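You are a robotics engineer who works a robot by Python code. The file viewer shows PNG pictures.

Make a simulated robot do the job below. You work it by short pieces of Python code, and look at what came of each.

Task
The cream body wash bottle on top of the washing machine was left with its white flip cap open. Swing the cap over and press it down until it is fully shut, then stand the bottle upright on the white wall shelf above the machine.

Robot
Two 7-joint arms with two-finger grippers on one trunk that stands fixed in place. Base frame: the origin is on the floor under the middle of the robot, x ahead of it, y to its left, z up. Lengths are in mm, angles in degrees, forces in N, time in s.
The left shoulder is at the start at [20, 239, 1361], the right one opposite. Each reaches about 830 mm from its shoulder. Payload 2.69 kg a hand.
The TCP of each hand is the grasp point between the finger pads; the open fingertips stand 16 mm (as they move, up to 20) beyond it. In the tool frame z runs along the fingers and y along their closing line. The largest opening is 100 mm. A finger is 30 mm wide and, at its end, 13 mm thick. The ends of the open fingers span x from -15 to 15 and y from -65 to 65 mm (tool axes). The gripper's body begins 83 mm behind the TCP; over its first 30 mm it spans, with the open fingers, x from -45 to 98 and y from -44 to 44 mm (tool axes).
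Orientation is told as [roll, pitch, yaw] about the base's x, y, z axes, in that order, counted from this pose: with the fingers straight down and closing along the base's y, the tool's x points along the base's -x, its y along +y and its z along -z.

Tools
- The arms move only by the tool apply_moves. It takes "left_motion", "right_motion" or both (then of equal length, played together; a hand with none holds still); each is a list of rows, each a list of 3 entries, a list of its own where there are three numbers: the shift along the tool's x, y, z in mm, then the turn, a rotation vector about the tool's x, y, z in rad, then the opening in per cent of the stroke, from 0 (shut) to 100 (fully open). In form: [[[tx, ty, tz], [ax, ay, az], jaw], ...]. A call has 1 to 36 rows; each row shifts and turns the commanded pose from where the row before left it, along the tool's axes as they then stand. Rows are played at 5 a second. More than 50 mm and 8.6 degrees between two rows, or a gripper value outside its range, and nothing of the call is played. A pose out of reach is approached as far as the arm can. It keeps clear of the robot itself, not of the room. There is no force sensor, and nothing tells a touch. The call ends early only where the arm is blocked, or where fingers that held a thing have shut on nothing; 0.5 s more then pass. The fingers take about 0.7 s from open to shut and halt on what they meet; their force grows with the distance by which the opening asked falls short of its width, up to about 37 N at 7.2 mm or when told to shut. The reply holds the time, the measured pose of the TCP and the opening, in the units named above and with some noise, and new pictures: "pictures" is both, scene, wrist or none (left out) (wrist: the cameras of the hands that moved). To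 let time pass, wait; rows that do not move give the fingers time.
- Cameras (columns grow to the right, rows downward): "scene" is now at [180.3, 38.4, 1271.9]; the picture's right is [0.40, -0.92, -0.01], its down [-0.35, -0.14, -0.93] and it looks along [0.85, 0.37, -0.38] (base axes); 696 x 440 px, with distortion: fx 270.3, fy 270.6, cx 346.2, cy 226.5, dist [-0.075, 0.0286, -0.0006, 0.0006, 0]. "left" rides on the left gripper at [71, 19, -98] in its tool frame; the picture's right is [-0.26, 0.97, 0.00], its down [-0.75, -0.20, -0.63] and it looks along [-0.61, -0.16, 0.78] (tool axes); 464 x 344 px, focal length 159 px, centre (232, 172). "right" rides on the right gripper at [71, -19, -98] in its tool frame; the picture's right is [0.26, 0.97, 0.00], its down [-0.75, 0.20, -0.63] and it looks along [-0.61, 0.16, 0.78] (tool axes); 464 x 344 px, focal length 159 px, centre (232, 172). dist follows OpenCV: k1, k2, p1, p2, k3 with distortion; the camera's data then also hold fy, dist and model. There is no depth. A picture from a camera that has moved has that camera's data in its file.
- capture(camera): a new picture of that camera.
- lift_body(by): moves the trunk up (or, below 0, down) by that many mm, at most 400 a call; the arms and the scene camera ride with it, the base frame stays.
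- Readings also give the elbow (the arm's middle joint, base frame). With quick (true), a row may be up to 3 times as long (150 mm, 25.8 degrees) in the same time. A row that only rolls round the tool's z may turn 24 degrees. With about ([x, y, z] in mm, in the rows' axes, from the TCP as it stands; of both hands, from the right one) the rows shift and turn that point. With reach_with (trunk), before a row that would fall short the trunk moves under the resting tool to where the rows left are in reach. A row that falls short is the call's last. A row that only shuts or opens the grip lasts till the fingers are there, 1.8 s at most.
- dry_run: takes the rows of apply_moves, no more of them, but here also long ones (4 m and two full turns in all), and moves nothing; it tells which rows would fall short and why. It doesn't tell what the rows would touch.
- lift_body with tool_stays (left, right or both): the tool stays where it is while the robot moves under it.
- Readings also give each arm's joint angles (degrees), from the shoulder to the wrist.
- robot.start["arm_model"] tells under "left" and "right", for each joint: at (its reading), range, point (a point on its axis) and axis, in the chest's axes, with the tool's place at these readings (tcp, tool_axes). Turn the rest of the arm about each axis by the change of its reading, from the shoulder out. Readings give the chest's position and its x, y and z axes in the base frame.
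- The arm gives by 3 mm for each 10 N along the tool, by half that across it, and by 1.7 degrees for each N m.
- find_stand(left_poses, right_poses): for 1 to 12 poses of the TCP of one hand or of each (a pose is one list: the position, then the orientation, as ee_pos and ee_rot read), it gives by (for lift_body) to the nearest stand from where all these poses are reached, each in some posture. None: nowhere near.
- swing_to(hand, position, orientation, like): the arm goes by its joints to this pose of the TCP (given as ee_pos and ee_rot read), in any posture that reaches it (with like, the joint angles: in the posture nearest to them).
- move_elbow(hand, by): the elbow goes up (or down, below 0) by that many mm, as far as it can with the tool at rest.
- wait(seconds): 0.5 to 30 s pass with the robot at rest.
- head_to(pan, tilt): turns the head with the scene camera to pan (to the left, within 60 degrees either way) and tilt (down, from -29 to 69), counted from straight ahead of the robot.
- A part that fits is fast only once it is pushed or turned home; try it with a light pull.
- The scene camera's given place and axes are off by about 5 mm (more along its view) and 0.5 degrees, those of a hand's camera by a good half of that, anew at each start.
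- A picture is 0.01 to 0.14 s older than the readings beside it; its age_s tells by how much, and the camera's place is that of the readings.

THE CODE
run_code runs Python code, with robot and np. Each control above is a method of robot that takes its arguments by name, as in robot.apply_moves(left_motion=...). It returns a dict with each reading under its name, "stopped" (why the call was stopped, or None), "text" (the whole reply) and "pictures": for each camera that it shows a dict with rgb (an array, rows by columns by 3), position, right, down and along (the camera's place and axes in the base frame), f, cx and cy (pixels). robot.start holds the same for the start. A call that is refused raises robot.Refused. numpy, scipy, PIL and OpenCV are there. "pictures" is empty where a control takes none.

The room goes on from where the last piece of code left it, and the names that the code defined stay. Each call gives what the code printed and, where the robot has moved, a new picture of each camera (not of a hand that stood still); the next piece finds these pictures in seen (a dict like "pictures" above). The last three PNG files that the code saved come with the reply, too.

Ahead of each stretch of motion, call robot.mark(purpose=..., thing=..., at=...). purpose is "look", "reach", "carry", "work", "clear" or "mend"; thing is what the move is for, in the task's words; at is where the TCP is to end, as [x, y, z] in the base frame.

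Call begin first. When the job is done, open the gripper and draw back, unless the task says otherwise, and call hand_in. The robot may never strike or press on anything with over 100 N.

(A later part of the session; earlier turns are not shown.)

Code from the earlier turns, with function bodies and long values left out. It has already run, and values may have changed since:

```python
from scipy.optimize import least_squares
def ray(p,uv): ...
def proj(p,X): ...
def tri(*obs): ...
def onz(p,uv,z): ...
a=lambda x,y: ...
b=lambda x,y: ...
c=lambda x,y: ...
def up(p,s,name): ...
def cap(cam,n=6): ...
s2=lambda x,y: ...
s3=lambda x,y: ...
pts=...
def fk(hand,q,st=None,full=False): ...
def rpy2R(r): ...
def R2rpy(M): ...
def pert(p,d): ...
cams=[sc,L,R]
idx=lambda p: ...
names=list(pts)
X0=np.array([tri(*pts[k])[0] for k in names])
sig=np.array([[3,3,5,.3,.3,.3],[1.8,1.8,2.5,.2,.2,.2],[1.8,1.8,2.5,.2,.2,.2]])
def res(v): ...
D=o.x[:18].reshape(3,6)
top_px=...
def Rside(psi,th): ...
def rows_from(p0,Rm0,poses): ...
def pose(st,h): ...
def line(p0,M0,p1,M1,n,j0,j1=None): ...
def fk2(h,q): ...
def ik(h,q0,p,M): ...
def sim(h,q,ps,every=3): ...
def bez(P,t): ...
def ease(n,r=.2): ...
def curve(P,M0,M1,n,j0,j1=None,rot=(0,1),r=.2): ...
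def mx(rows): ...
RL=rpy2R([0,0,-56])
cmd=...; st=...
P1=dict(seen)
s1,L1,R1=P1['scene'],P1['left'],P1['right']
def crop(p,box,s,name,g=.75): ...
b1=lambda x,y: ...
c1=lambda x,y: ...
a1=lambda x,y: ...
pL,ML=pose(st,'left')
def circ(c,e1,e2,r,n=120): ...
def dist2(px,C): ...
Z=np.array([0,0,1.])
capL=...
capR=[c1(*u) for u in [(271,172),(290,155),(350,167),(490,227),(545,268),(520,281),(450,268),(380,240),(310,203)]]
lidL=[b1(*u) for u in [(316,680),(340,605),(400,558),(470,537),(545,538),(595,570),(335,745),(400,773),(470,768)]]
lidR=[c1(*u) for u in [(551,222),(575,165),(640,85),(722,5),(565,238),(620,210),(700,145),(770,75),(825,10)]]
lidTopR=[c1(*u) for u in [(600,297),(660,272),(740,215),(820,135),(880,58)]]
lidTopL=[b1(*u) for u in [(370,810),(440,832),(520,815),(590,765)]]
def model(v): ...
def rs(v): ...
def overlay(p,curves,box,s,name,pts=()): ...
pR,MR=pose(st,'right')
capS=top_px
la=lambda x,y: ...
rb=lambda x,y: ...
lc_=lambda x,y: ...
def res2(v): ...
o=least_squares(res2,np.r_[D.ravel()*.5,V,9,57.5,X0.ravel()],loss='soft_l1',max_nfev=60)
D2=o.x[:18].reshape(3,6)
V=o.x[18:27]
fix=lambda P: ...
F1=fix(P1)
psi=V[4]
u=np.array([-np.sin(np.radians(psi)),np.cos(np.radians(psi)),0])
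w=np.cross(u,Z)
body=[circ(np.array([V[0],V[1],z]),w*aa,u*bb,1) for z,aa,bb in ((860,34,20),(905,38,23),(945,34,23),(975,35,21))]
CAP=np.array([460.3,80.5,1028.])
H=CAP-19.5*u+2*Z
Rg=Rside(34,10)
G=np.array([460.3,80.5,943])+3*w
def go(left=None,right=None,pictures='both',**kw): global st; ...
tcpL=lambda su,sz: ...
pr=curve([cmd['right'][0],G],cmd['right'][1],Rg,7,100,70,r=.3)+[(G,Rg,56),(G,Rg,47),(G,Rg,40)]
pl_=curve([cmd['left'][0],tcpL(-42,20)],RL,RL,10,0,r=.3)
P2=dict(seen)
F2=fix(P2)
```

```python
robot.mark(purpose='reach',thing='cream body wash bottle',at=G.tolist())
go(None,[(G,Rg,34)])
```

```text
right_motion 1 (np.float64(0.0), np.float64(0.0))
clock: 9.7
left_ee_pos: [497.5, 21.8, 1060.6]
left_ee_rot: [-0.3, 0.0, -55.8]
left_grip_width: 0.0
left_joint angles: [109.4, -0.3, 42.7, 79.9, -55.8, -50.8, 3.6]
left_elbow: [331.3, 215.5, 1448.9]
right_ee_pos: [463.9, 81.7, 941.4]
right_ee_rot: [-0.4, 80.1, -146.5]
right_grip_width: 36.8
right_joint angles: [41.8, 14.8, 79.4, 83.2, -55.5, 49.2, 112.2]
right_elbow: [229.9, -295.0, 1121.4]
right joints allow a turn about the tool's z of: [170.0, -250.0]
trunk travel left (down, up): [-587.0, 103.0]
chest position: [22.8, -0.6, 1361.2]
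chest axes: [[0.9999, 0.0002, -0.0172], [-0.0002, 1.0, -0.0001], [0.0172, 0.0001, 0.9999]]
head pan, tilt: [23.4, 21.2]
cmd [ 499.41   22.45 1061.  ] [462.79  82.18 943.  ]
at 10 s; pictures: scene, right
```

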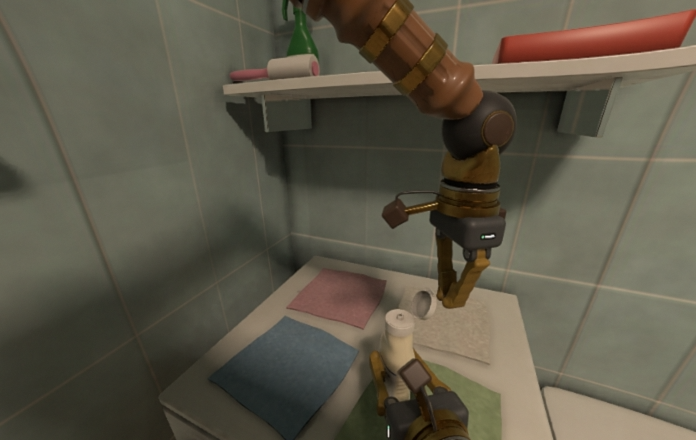

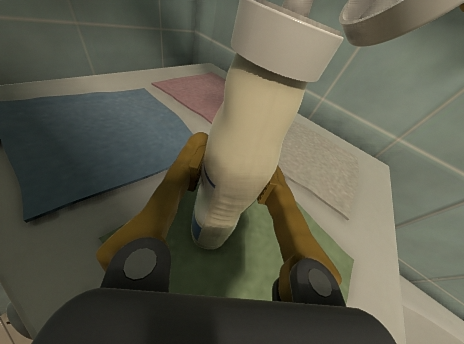

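```python
OFF=np.array([2.6,0,0.4])
def arc(ang,s,h=15.5):
    t=np.radians(ang);return tcpL(s*np.cos(t)-h*np.sin(t),s*np.sin(t)+h*np.cos(t))+OFF
path=[tcpL(-36,20.5)+OFF*.6,tcpL(-29,22.5)+OFF,tcpL(-22,26)+OFF]+[arc(g,s) for g,s in ((90,29),(78,29.5),(66,30),(54,30),(42,30),(31,30),(21,30),(14,30))]
print(np.array(path))
robot.mark(purpose='work',thing='white flip cap',at=path[-1].tolist())
go([(p,RL,0) for p in path])
P3={k:robot.capture(camera=k)['pictures'][k] for k in('scene','left','right')}
crop(P3['scene'],(360,270,450,360),10,'a.png');crop(P3['right'],(210,0,380,100),6,'c.png');crop(P3['left'],(175,90,285,200),9,'b.png')
```

```text
[[ 497.62   27.42 1061.74]
 [ 494.75   33.23 1063.9 ]
 [ 490.84   39.03 1067.4 ]
 [ 487.2    44.42 1070.4 ]
 [ 483.59   49.79 1073.48]
 [ 479.64   55.65 1075.11]
 [ 475.7    61.5  1074.78]
 [ 471.88   67.17 1072.99]
 [ 468.64   71.98 1070.14]
 [ 466.     75.9  1066.62]
 [ 464.38   78.31 1063.7 ]]
left_motion 11 (np.float64(7.826237921249288), np.float64(5.817354013962604e-15))
clock: 12.4
left_ee_pos: [462.1, 77.5, 1064.4]
left_ee_rot: [-0.3, 0.0, -55.8]
left_grip_width: 0.0
left_joint angles: [115.5, 7.4, 38.3, 96.0, -60.5, -44.0, 8.1]
left_elbow: [321.7, 260.6, 1480.4]
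right_ee_pos: [463.6, 81.9, 942.6]
right_ee_rot: [-0.2, 79.9, -146.1]
right_grip_width: 36.8
right_joint angles: [42.0, 14.8, 79.4, 83.4, -55.2, 49.2, 111.9]
right_elbow: [229.9, -295.0, 1121.4]
left joints allow a turn about the tool's z of: [180.0, -180.0]
trunk travel left (down, up): [-587.0, 103.0]
chest position: [23.2, 0.1, 1360.0]
chest axes: [[0.9999, 0.0001, -0.0173], [-0.0001, 1.0, 0.0], [0.0173, 0.0, 0.9999]]
head pan, tilt: [23.4, 21.2]
cmd [ 464.38   78.31 1063.7 ] [462.79  82.18 943.  ]
at 12 s; pictures: scene, left, a.png, c.png, b.png
```

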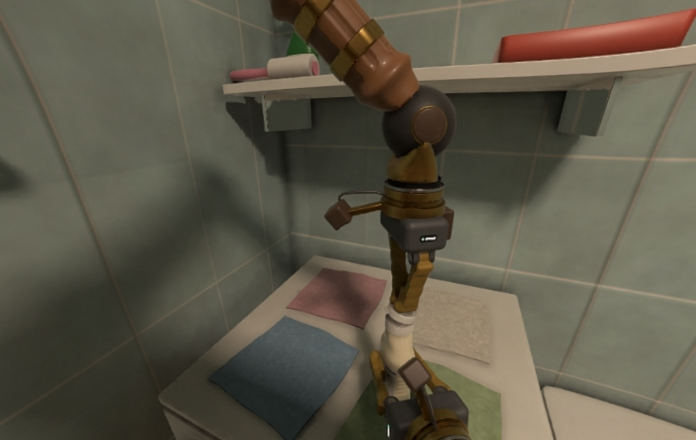

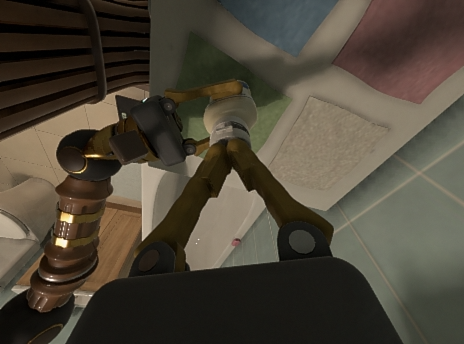

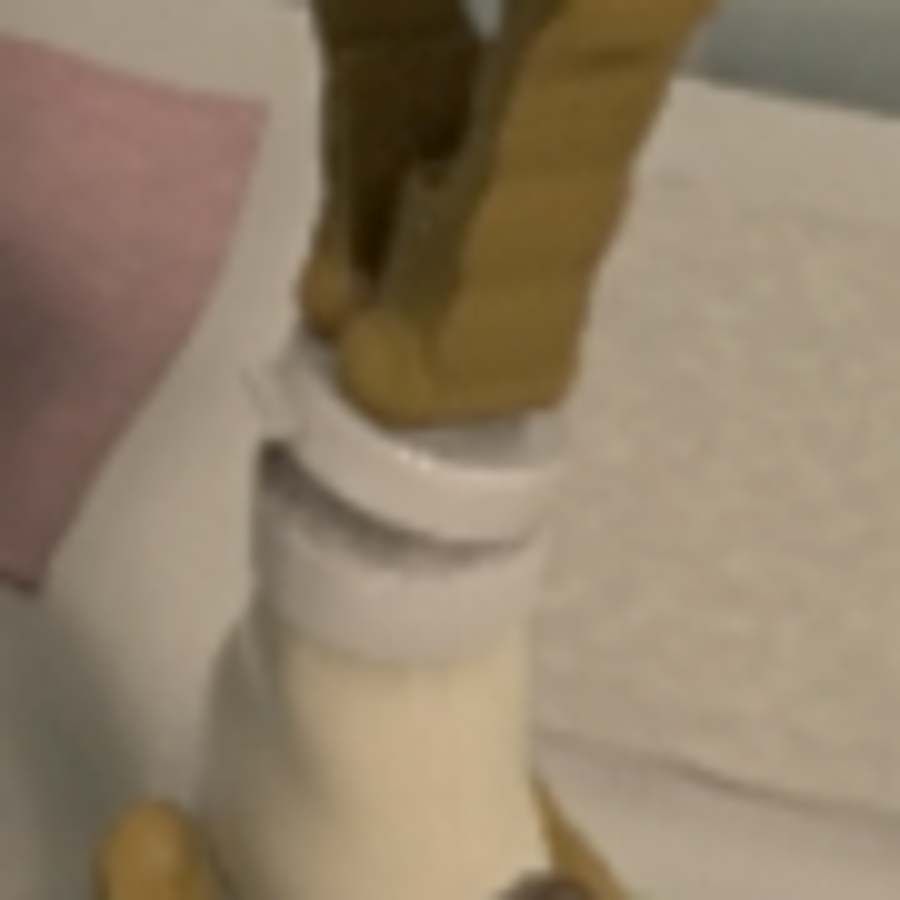

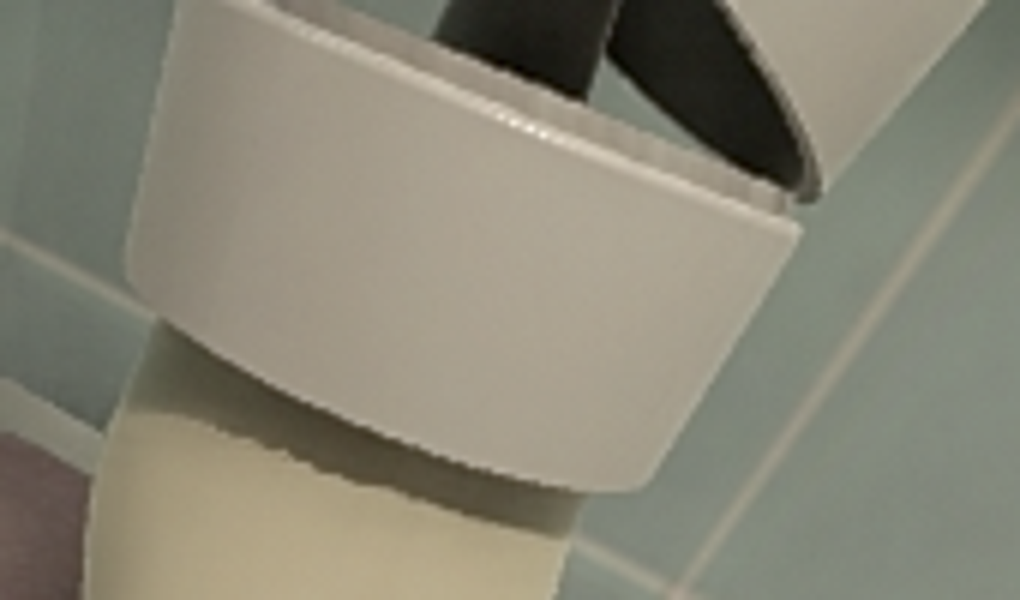

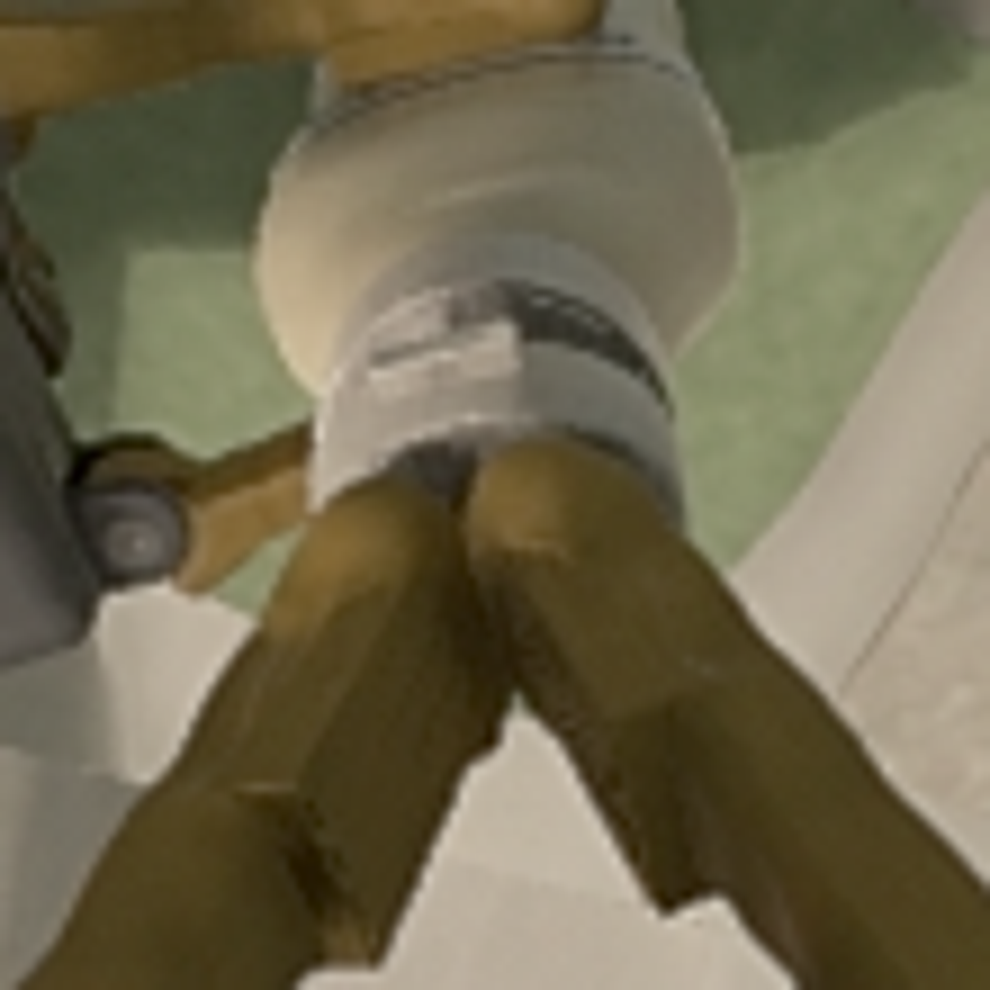

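```python
pc=cmd['left'][0].copy()
path=[pc+1.6*u-3.5*Z,pc+3*u-7*Z,pc+4*u-10.5*Z,pc+4.3*u-13.5*Z,pc+4.3*u-16*Z,pc+4.3*u-18*Z]
robot.mark(purpose='work',thing='white flip cap',at=path[-1].tolist())
go([(p,RL,0) for p in path])
def look():
    P={k:robot.capture(camera=k)['pictures'][k] for k in('scene','left','right')}
    crop(P['scene'],(360,270,450,360),10,'a.png');crop(P['right'],(210,0,380,100),6,'c.png');crop(P['left'],(175,70,285,180),9,'b.png');return P
P4=look()
```

```text
left_motion 6 (np.float64(3.8483762809787754), np.float64(0.0))
clock: 13.8
left_ee_pos: [462.0, 80.1, 1052.2]
left_ee_rot: [-0.2, -0.1, -55.8]
left_grip_width: 0.0
left_joint angles: [114.7, 6.9, 37.3, 95.9, -61.2, -42.4, 8.5]
left_elbow: [324.2, 259.0, 1474.3]
right_ee_pos: [463.6, 82.3, 941.8]
right_ee_rot: [-0.2, 79.8, -146.1]
right_grip_width: 36.8
right_joint angles: [41.9, 14.6, 79.4, 83.0, -55.2, 49.0, 112.1]
right_elbow: [226.6, -290.8, 1120.8]
left joints allow a turn about the tool's z of: [180.0, -180.0]
trunk travel left (down, up): [-587.0, 103.0]
chest position: [22.0, 0.4, 1360.1]
chest axes: [[0.9999, 0.0001, -0.0165], [-0.0001, 1.0, 0.0], [0.0165, 0.0, 0.9999]]
head pan, tilt: [23.4, 21.2]
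cmd [ 461.97   81.88 1045.7 ] [462.79  82.18 943.  ]
at 14 s; pictures: scene, left, a.png, c.png, b.png
```

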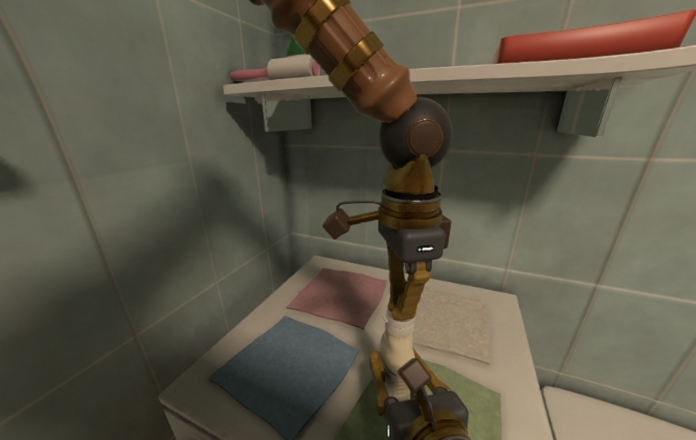

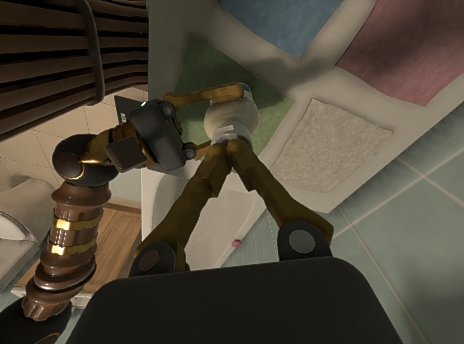

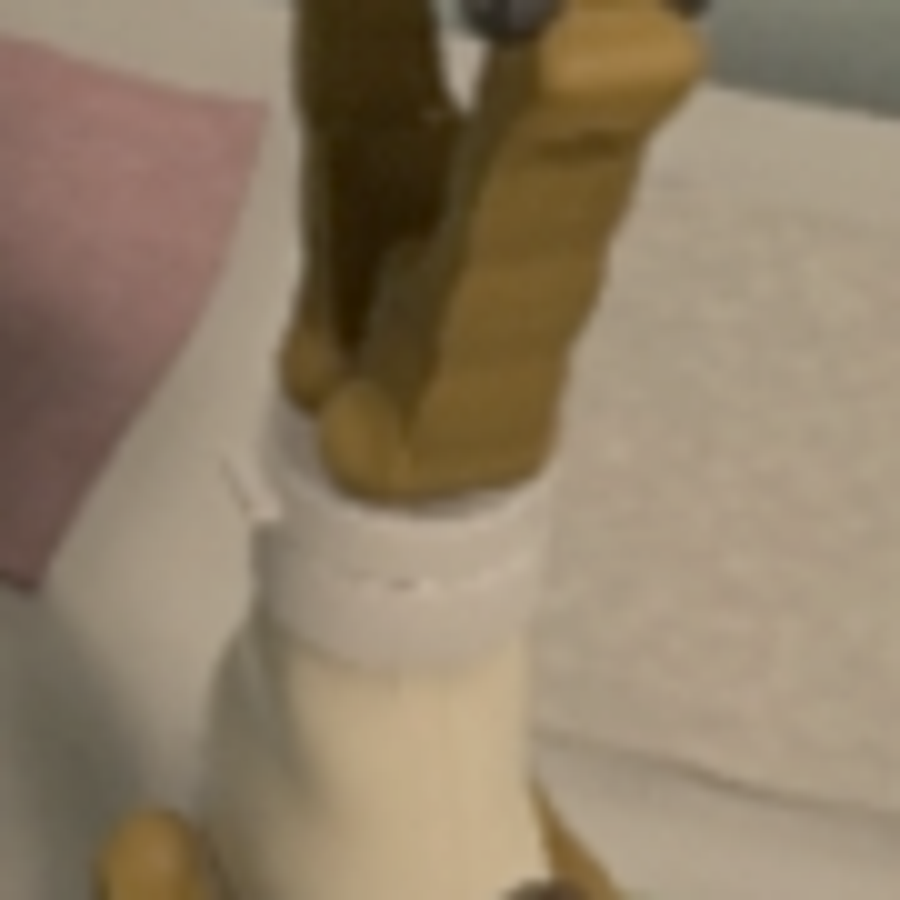

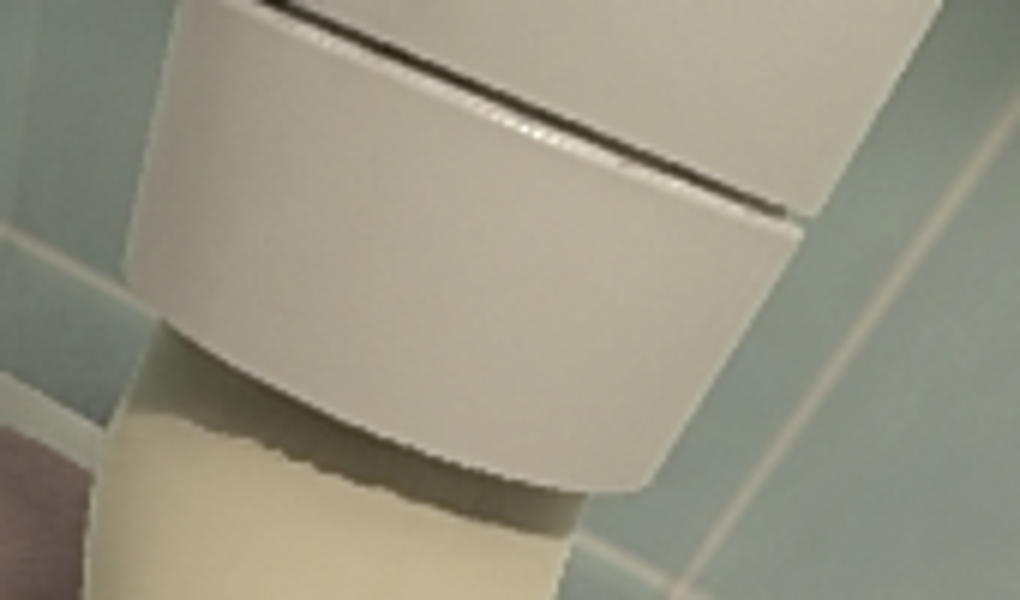

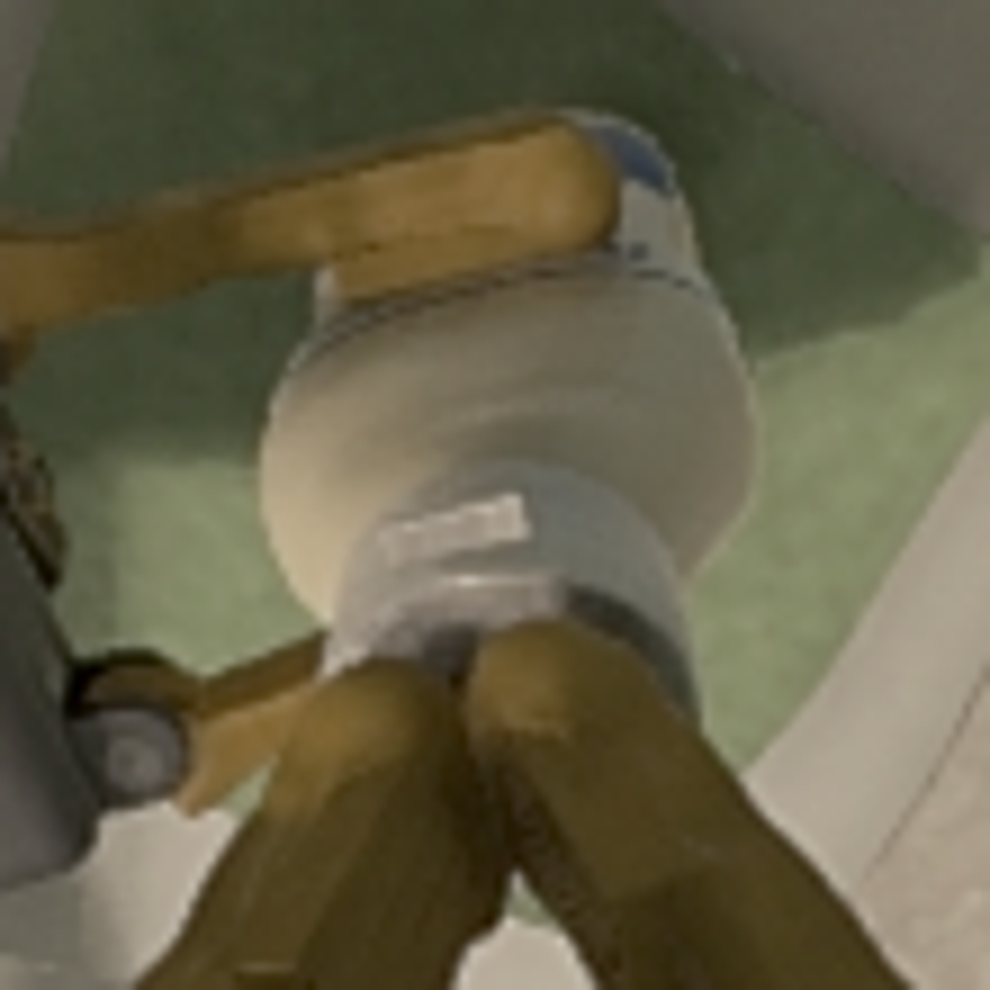

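```python
def seam(p):
    g=p['rgb'].astype(float).mean(2);out=[]
    for x0 in range(262,340,8):
        ws=[];ys=[]
        for x in range(x0,x0+8):
            col=g[:45,x];y=int(np.argmin(col));lo=max(0,y-5);bg=np.median(col[y+6:y+12]) if y+12<45 else col[lo]
            ws.append(np.clip(bg-col[lo:y+4],0,None).sum()/bg);ys.append(y)
        out.append((x0,round(np.mean(ys),1),round(np.mean(ws),2)))
    return out
print(np.array(seam(P4['right'])).T)
# plan the withdrawal of the left hand and the carry
pl=cmd['left'][0];PARK=np.array([400,300,1200.])
psL=curve([pl,pl+[0,0,110],[440,160,1190],PARK],RL,rpy2R([0,0,-30]),12,0)
oL=sim('left',st['left_joint angles'],psL,3)
for SH,ps_ in (([735,120,1440],27),([740,110,1440],25),([735,130,1440],27),([745,110,1440],25)):
    SH=np.array(SH,float);Rs=Rside(ps_,10)
    ps2=curve([G,G+[0,0,250],[470,40,1560],[560,50,1490],SH+[0,0,25]],Rg,Rs,24,34)+[(SH,Rs,34),(SH-[0,0,10],Rs,34)]
    print(SH,robot.dry_run(right_motion=rows_from(*cmd['right'],[(G,Rg,34)]*8+ps2),left_motion=rows_from(*cmd['left'],psL+[psL[-1]]*22))['text'])
```

```text
[[262.   270.   278.   286.   294.   302.   310.   318.   326.   334.  ]
 [  4.4    7.8   11.2   14.5   17.8   21.2   24.5   27.8   31.    35.2 ]
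 [  1.71   2.01   1.84   1.8    1.88   1.74   1.68   1.64   1.44   1.18]]
0 [ 462.   82. 1052.] [115.   7.  37.  96. -61. -42.   9.] e0 elb [ 348.  260. 1469.] wr [ 462.   82. 1257.]
3 [ 455.  106. 1131.] [126.  13.  39. 103. -56. -48.  12.] e0 elb [ 318.  295. 1523.] wr [ 455.  106. 1336.]
6 [ 433.  184. 1181.] [137.  26.  33. 112. -55. -51.  13.] e0 elb [ 268.  363. 1559.] wr [ 433.  184. 1386.]
9 [ 407.  274. 1198.] [148.  38.  23. 119. -58. -54.  12.] e0 elb [ 209.  430. 1563.] wr [ 407.  274. 1403.]
11 [ 400.  300. 1200.] [151.  42.  19. 119. -59. -56.  11.] e0 elb [ 191.  447. 1561.] wr [ 400.  300. 1405.]
[ 735.  120. 1440.] every row is in reach
[ 740.  110. 1440.] every row is in reach
[ 735.  130. 1440.] every row is in reach
[ 745.  110. 1440.] every row is in reach
at 14 s; pictures: scene
```

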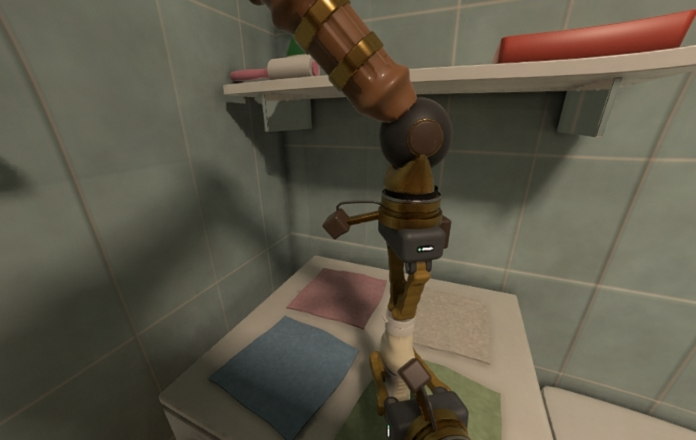

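```python
PARK=np.array([430,255,1150.])
psL=curve([pl,pl+[0,0,90],[450,150,1150],PARK],RL,RL,10,0,r=.25)
psL=[(p,M,j) for (p,M,_),j in zip(psL,[0,0,0,25,50,75,100,100,100,100])]
robot.mark(purpose='clear',thing='white flip cap',at=PARK.tolist())
go(psL)
P5=look();print(np.array(seam(P5['right'])).T)
c_=proj(P5['left'],CAP)[0].astype(int);crop(P5['left'],(c_[0]-50,c_[1]-80,c_[0]+50,c_[1]+30),9,'b.png')
```

```text
left_motion 10 (np.float64(30.91931734927175), np.float64(5.817354013962604e-15))
clock: 16.3
left_ee_pos: [427.3, 254.2, 1148.0]
left_ee_rot: [0.0, 0.0, -56.0]
left_grip_width: 99.6
left_joint angles: [135.3, 37.3, 29.0, 115.0, -65.5, -51.9, -5.7]
left_elbow: [223.9, 421.9, 1530.3]
right_ee_pos: [464.2, 81.8, 942.6]
right_ee_rot: [-0.1, 80.0, -146.0]
right_grip_width: 36.8
right_joint angles: [41.9, 14.8, 79.4, 83.3, -55.6, 49.2, 112.2]
right_elbow: [228.4, -292.3, 1121.0]
left joints allow a turn about the tool's z of: [170.0, -260.0]
trunk travel left (down, up): [-587.0, 103.0]
chest position: [22.9, 1.1, 1360.3]
chest axes: [[0.9998, 0.0, -0.0173], [0.0, 1.0, -0.0001], [0.0173, 0.0001, 0.9998]]
head pan, tilt: [23.4, 21.2]
cmd [ 430.  255. 1150.] [462.79  82.18 943.  ]
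[[262.   270.   278.   286.   294.   302.   310.   318.   326.   334.  ]
 [  4.2    7.6   10.9   14.4   17.6   21.    24.2   27.5   30.8   33.8 ]
 [  1.79   1.94   1.89   1.91   1.96   1.74   1.64   1.61   1.54   1.04]]
at 16 s; pictures: scene, left, a.png, c.png, b.png
```

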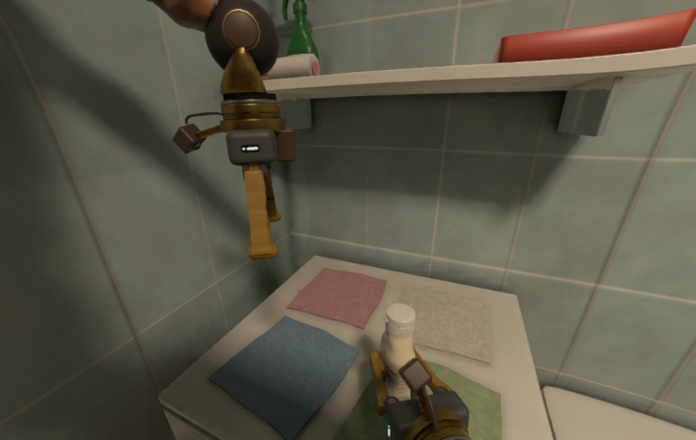

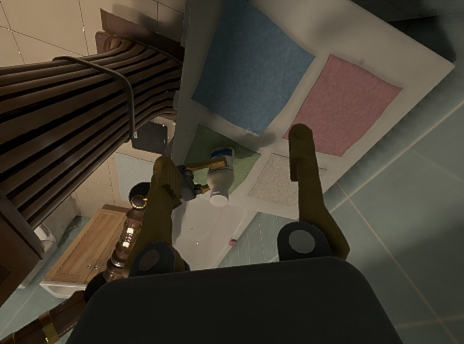

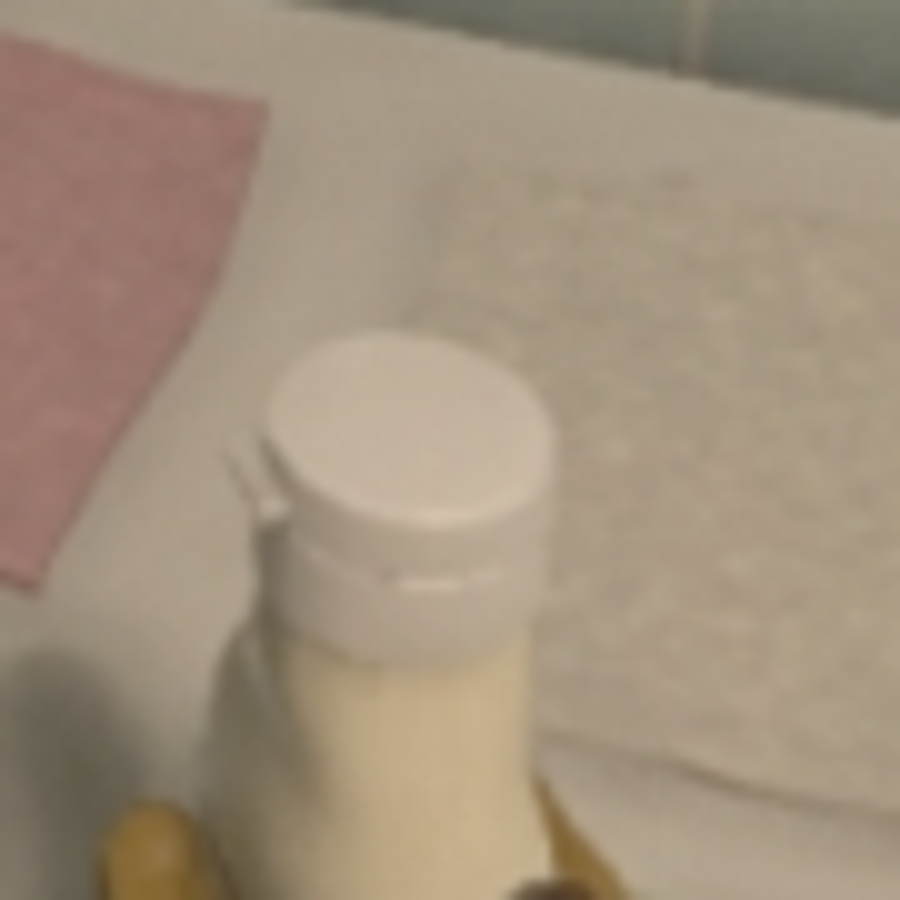

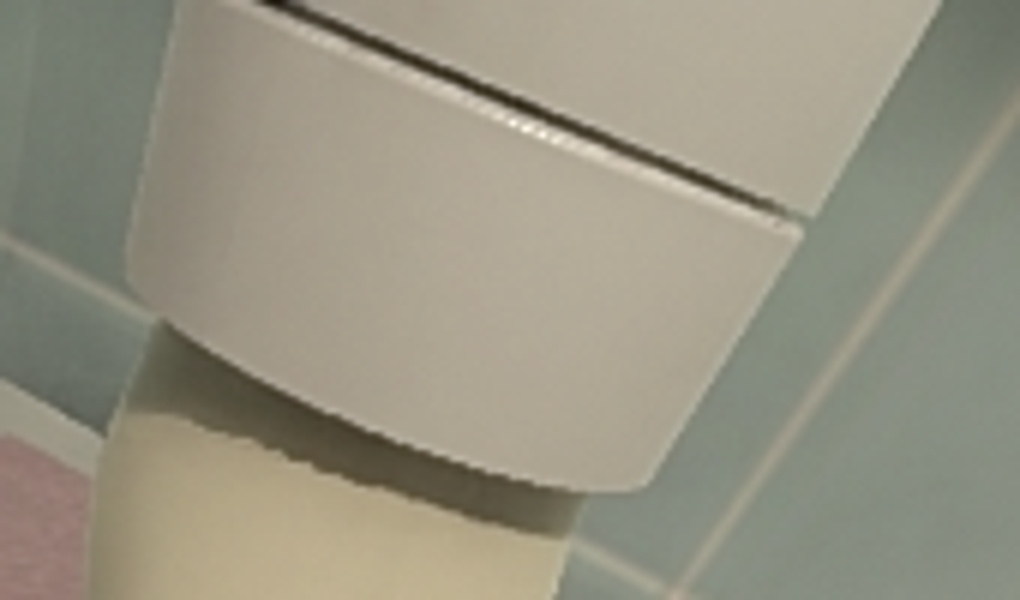

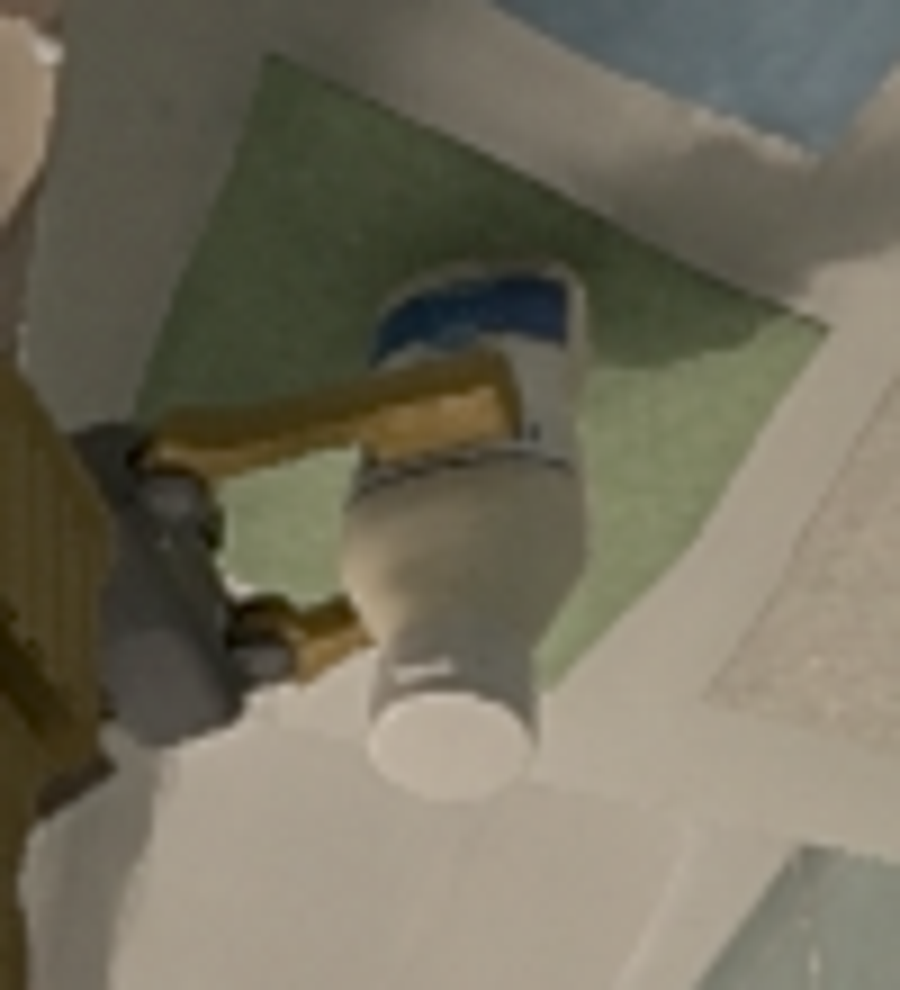

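```python
Rs=Rside(26,10);SHH=np.array([738,118,1468.])
ps=curve([G,G+[0,0,250],[470,40,1560],[560,50,1505],SHH],Rg,Rs,27,25)
A_=np.array([p for p,_,_ in ps]);print(np.round(A_[12:]).T)
assert all((p[0]+42<630) or (p[2]-92>1370) for p in A_)
robot.mark(purpose='carry',thing='cream body wash bottle',at=SHH.tolist())
go(None,[(G,Rg,25)]+ps)
```

```text
[[ 480.  485.  493.  503.  517.  537.  565.  598.  631.  664.  691.  711.  726.  735.  738.]
 [  66.   64.   62.   61.   60.   61.   65.   72.   81.   92.  101.  108.  114.  117.  118.]
 [1299. 1333. 1367. 1400. 1432. 1460. 1480. 1489. 1489. 1484. 1478. 1474. 1471. 1469. 1468.]]
right_motion 28 (np.float64(34.65719580435324), np.float64(0.36986301369864144))
clock: 23.4
left_ee_pos: [427.5, 253.9, 1148.0]
left_ee_rot: [0.1, 0.1, -55.9]
left_grip_width: 99.6
left_joint angles: [135.3, 37.2, 28.9, 115.0, -65.6, -51.8, -5.6]
left_elbow: [226.1, 424.2, 1530.0]
right_ee_pos: [738.5, 117.4, 1468.3]
right_ee_rot: [-0.4, 79.8, -154.0]
right_grip_width: 36.8
right_joint angles: [99.8, -6.1, 107.0, 45.1, 40.7, 37.4, 42.4]
right_elbow: [332.6, -175.5, 1421.9]
right joints allow a turn about the tool's z of: [150.0, -220.0]
trunk travel left (down, up): [-587.0, 103.0]
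chest position: [24.0, 0.4, 1361.1]
chest axes: [[0.9998, 0.0, -0.0177], [0.0, 1.0, 0.0], [0.0177, 0.0, 0.9998]]
head pan, tilt: [23.4, 21.2]
cmd [ 430.  255. 1150.] [ 738.  118. 1468.]
at 23 s; pictures: scene, right
```

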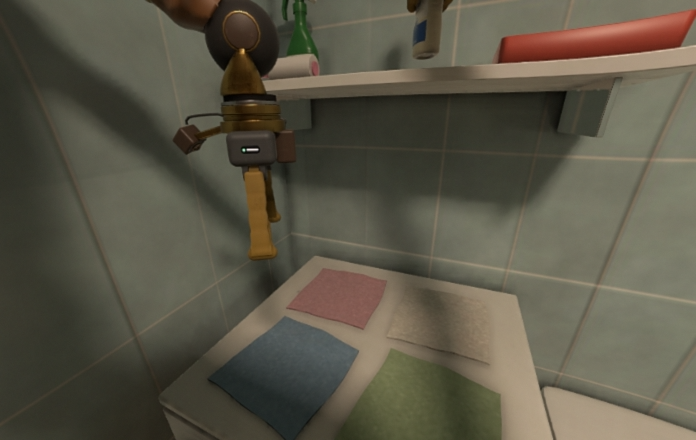

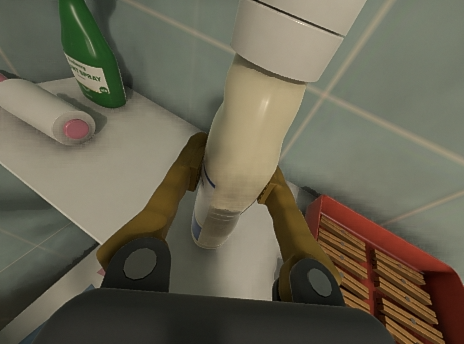

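```python
P6=dict(seen);F6=fix({k:P6[k] for k in ('scene','right')})
crop(P6['scene'],(380,0,500,100),10,'a.png');crop(P6['right'],(0,60,330,310),4,'c.png')
```

```text
at 23 s; pictures: a.png, c.png
```

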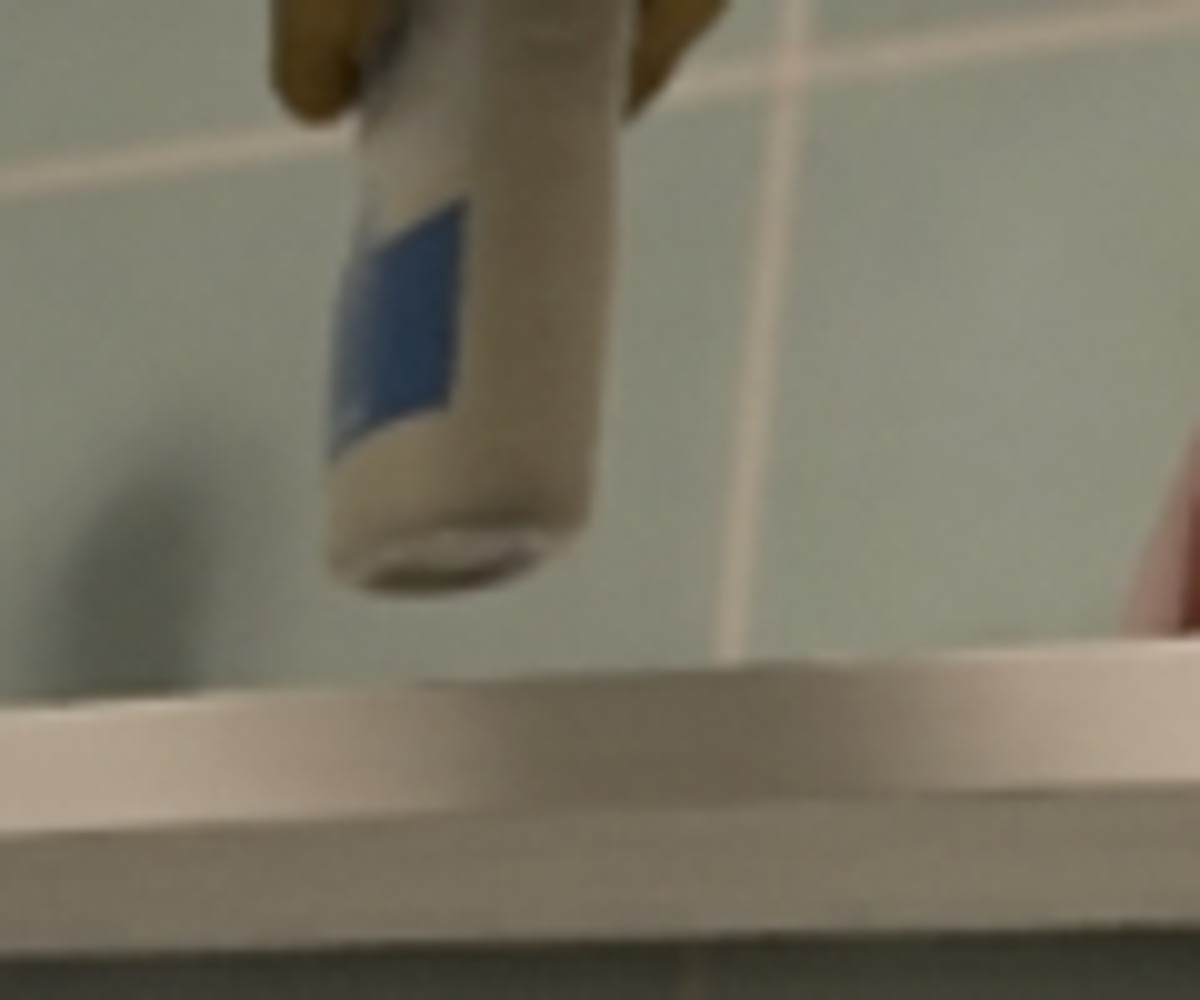

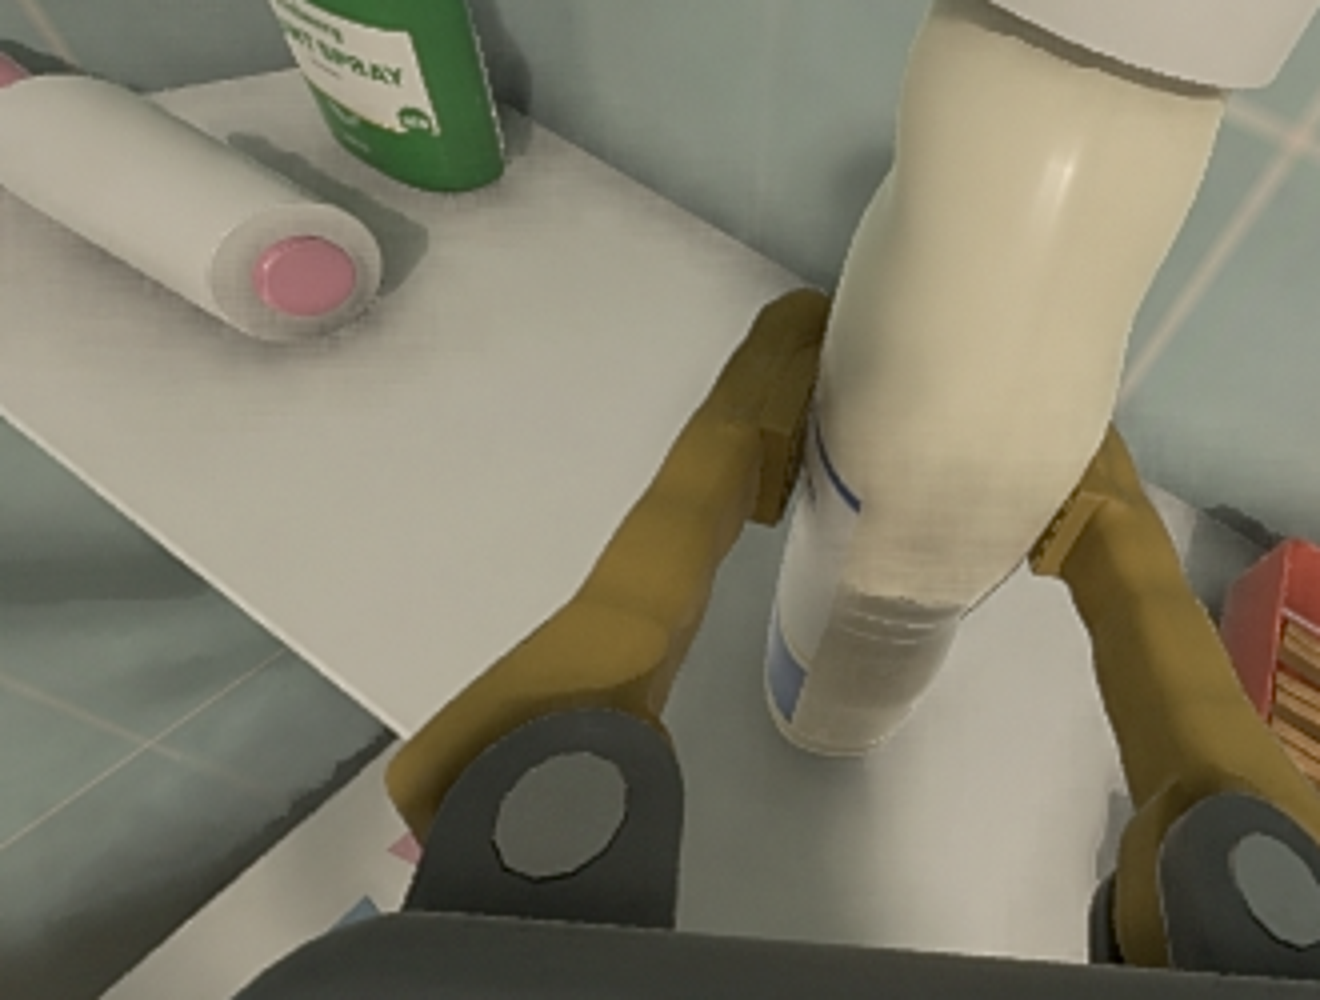

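```python
sa=lambda x,y:(380+x/10,y/10);rc=lambda x,y:(x/4,60+y/4)
for Fx in (F6,P6):
    s_,r_=Fx['scene'],Fx['right']
    o1,d1=ray(s_,sa(0,711));_,d2=ray(s_,sa(1200,637));n=np.cross(d1,d2)
    for uv in (rc(0,404),rc(200,565),rc(405,730)):
        o2,d=ray(r_,uv);print('edge',o2+d*((o1-o2)@n)/(d@n))
    pR,MR=pose(st,'right');ax=pR-3.5*MR[:,2]
    o,d=ray(s_,sa(458,560));t=((ax-o)[:2]@d[:2])/(d[:2]@d[:2]);print('bottom',o+d*t,ax)
    print('tip',(proj(s_,pR+MR@[-8.5,-26,12])[0]-[380,0])*10)
    print('label',tri((s_,sa(451,408)),(r_,rc(791,722))))
```

```text
edge [ 658.64  374.14 1346.36]
edge [ 658.35  282.99 1346.21]
edge [ 658.09  201.89 1346.09]
bottom [ 735.63  114.44 1376.93] [ 735.41  115.87 1468.92]
tip [313.44  47.45]
label (array([ 701.99,  113.1 , 1393.29]), [array([-0.5,  0. ]), array([0.8, 0.4])])
edge [ 656.66  376.64 1344.77]
edge [ 656.14  284.08 1345.04]
edge [ 655.68  201.91 1345.27]
bottom [ 733.91  125.43 1376.74] [ 735.41  115.87 1468.92]
tip [382.36  34.35]
label (array([ 699.28,  117.94, 1392.03]), [array([3.1, 0. ]), array([-4.6, -2.2])])
at 23 s; pictures: none, as the robot has not moved
```

```python
SH=SHH-[0,0,33]
ps=[(SHH-[0,0,d],Rs,25) for d in (5,14,22,27.5,31,33)]
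robot.mark(purpose='carry',thing='cream body wash bottle',at=SH.tolist())
go(None,ps)
P7=st['pictures'];crop(P7['scene'],(380,0,500,100),8,'a.png');crop(P7['right'],(130,120,330,310),5,'c.png')
```

```text
right_motion 6 (np.float64(9.0), np.float64(8.006028054802321e-15))
clock: 24.8
left_ee_pos: [427.0, 253.9, 1148.3]
left_ee_rot: [0.2, 0.1, -55.9]
left_grip_width: 99.6
left_joint angles: [135.3, 37.2, 28.9, 115.0, -65.6, -51.8, -5.6]
left_elbow: [226.1, 424.2, 1530.0]
right_ee_pos: [737.2, 117.6, 1440.2]
right_ee_rot: [0.8, 80.3, -152.9]
right_grip_width: 36.8
right_joint angles: [96.3, -4.3, 105.9, 49.4, 34.9, 36.8, 47.5]
right_elbow: [336.4, -185.2, 1407.8]
right joints allow a turn about the tool's z of: [150.0, -240.0]
trunk travel left (down, up): [-587.0, 103.0]
chest position: [22.5, 1.3, 1360.5]
chest axes: [[0.9999, 0.0, -0.0172], [0.0, 1.0, 0.0], [0.0172, 0.0, 0.9999]]
head pan, tilt: [23.4, 21.2]
cmd [ 430.  255. 1150.] [ 738.  118. 1435.]
at 25 s; pictures: scene, right, a.png, c.png
```

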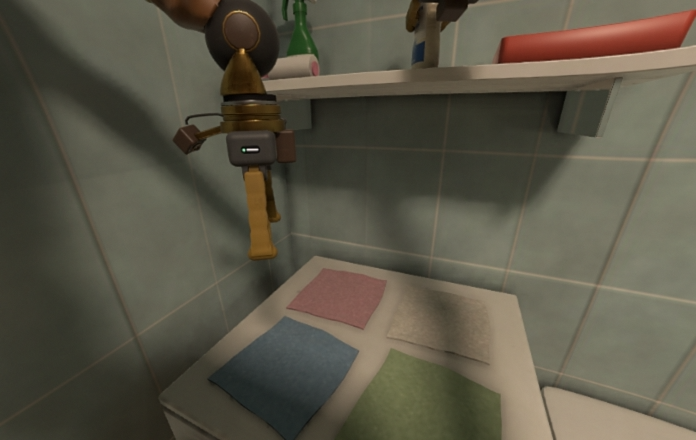

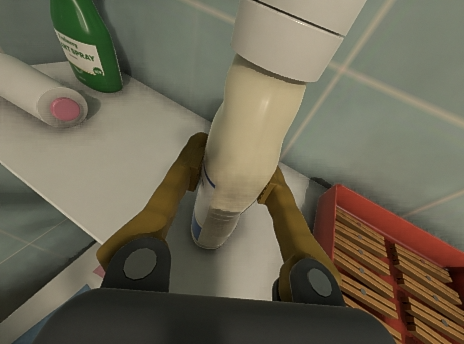

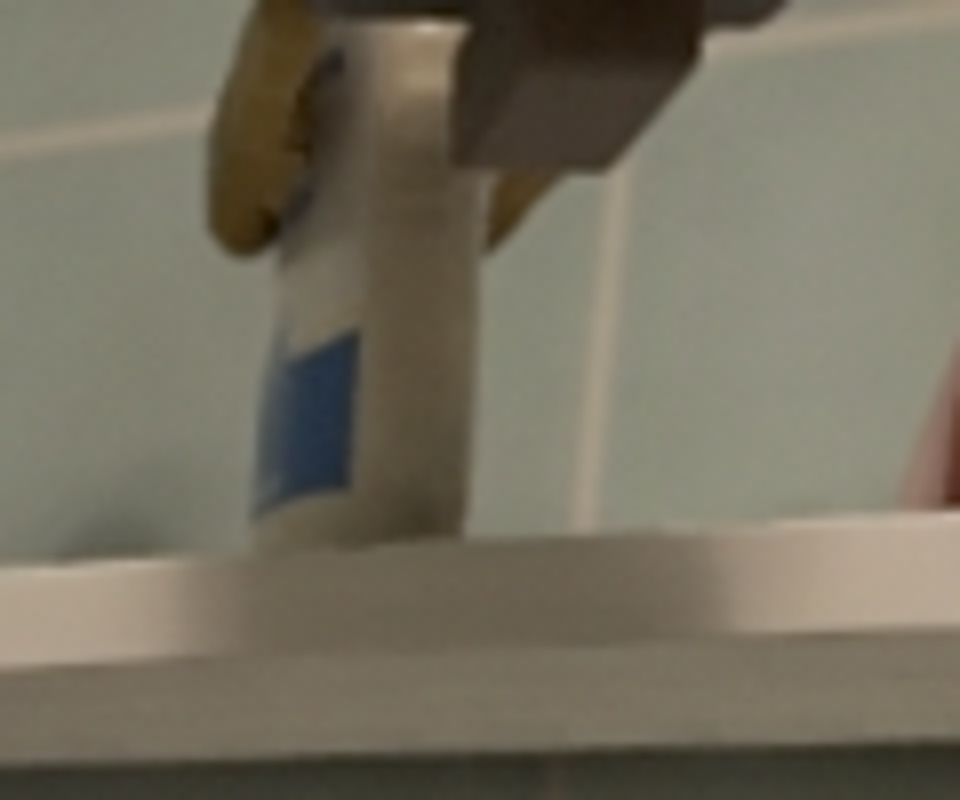

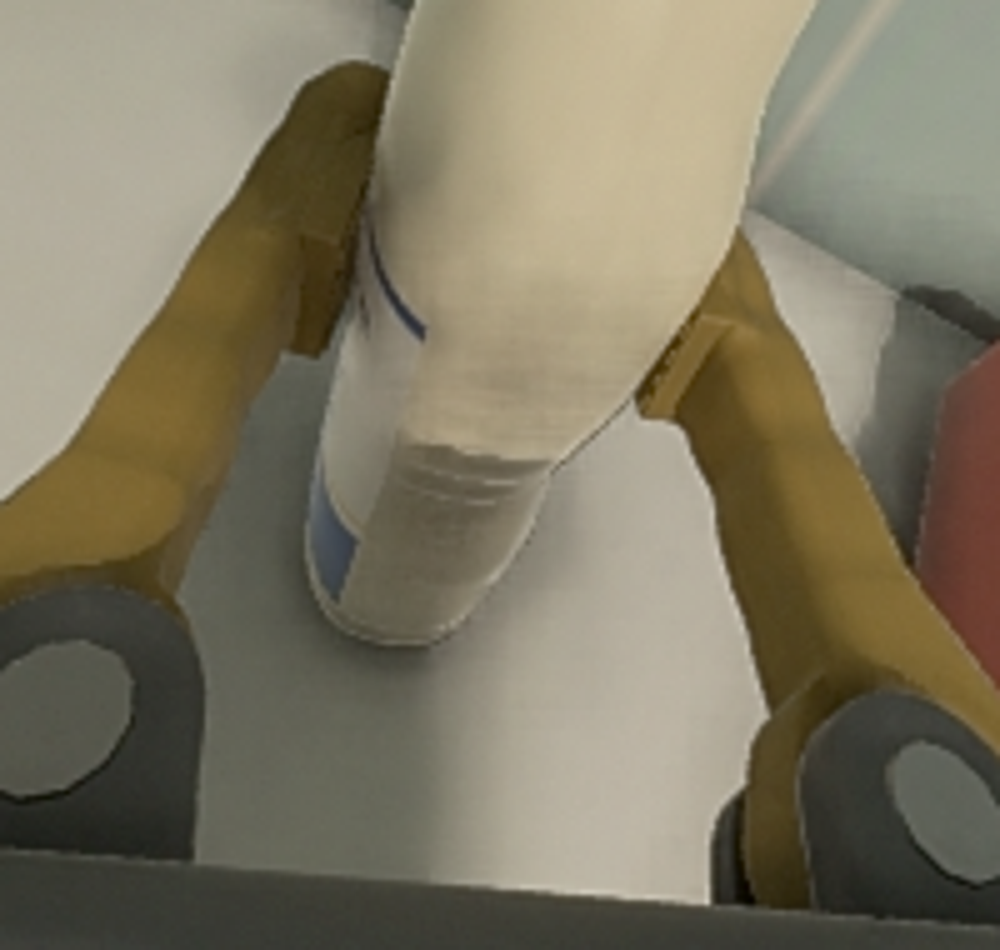

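```python
p1=SH+[0,0,3];back=np.array([np.cos(np.radians(26)),np.sin(np.radians(26)),0])
END=p1-175*back+[0,0,22]
ps=[(p1,Rs,39),(p1,Rs,52),(p1,Rs,72)]+[(p,M,j) for (p,M,_),j in zip(curve([p1,END],Rs,Rs,9,100,r=.3),[85]+[100]*8)]
robot.mark(purpose='clear',thing='cream body wash bottle',at=END.tolist())
go(None,ps)
P8=st['pictures'];crop(P8['scene'],(380,0,500,100),8,'a.png');crop(P8['right'],(170,10,310,180),7,'c.png')
```

```text
right_motion 12 (np.float64(27.84906887346729), np.float64(5.506604744730507e-15))
clock: 28.1
left_ee_pos: [427.3, 254.0, 1148.0]
left_ee_rot: [0.1, 0.1, -55.9]
left_grip_width: 99.6
left_joint angles: [135.4, 37.2, 29.0, 115.0, -65.4, -52.0, -5.7]
left_elbow: [226.2, 422.1, 1530.8]
right_ee_pos: [581.1, 40.0, 1458.6]
right_ee_rot: [0.3, 80.2, -153.7]
right_grip_width: 99.4
right_joint angles: [94.7, 20.4, 110.1, 104.9, 29.9, 66.7, 63.4]
right_elbow: [331.3, -324.5, 1396.0]
right joints allow a turn about the tool's z of: [140.0, -330.0]
trunk travel left (down, up): [-587.0, 103.0]
chest position: [23.6, 0.8, 1359.1]
chest axes: [[0.9998, 0.0, -0.0174], [0.0, 1.0, -0.0001], [0.0174, 0.0001, 0.9998]]
head pan, tilt: [23.4, 21.2]
cmd [ 430.  255. 1150.] [ 580.71   41.29 1460.  ]
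at 28 s; pictures: scene, right, a.png, c.png
```

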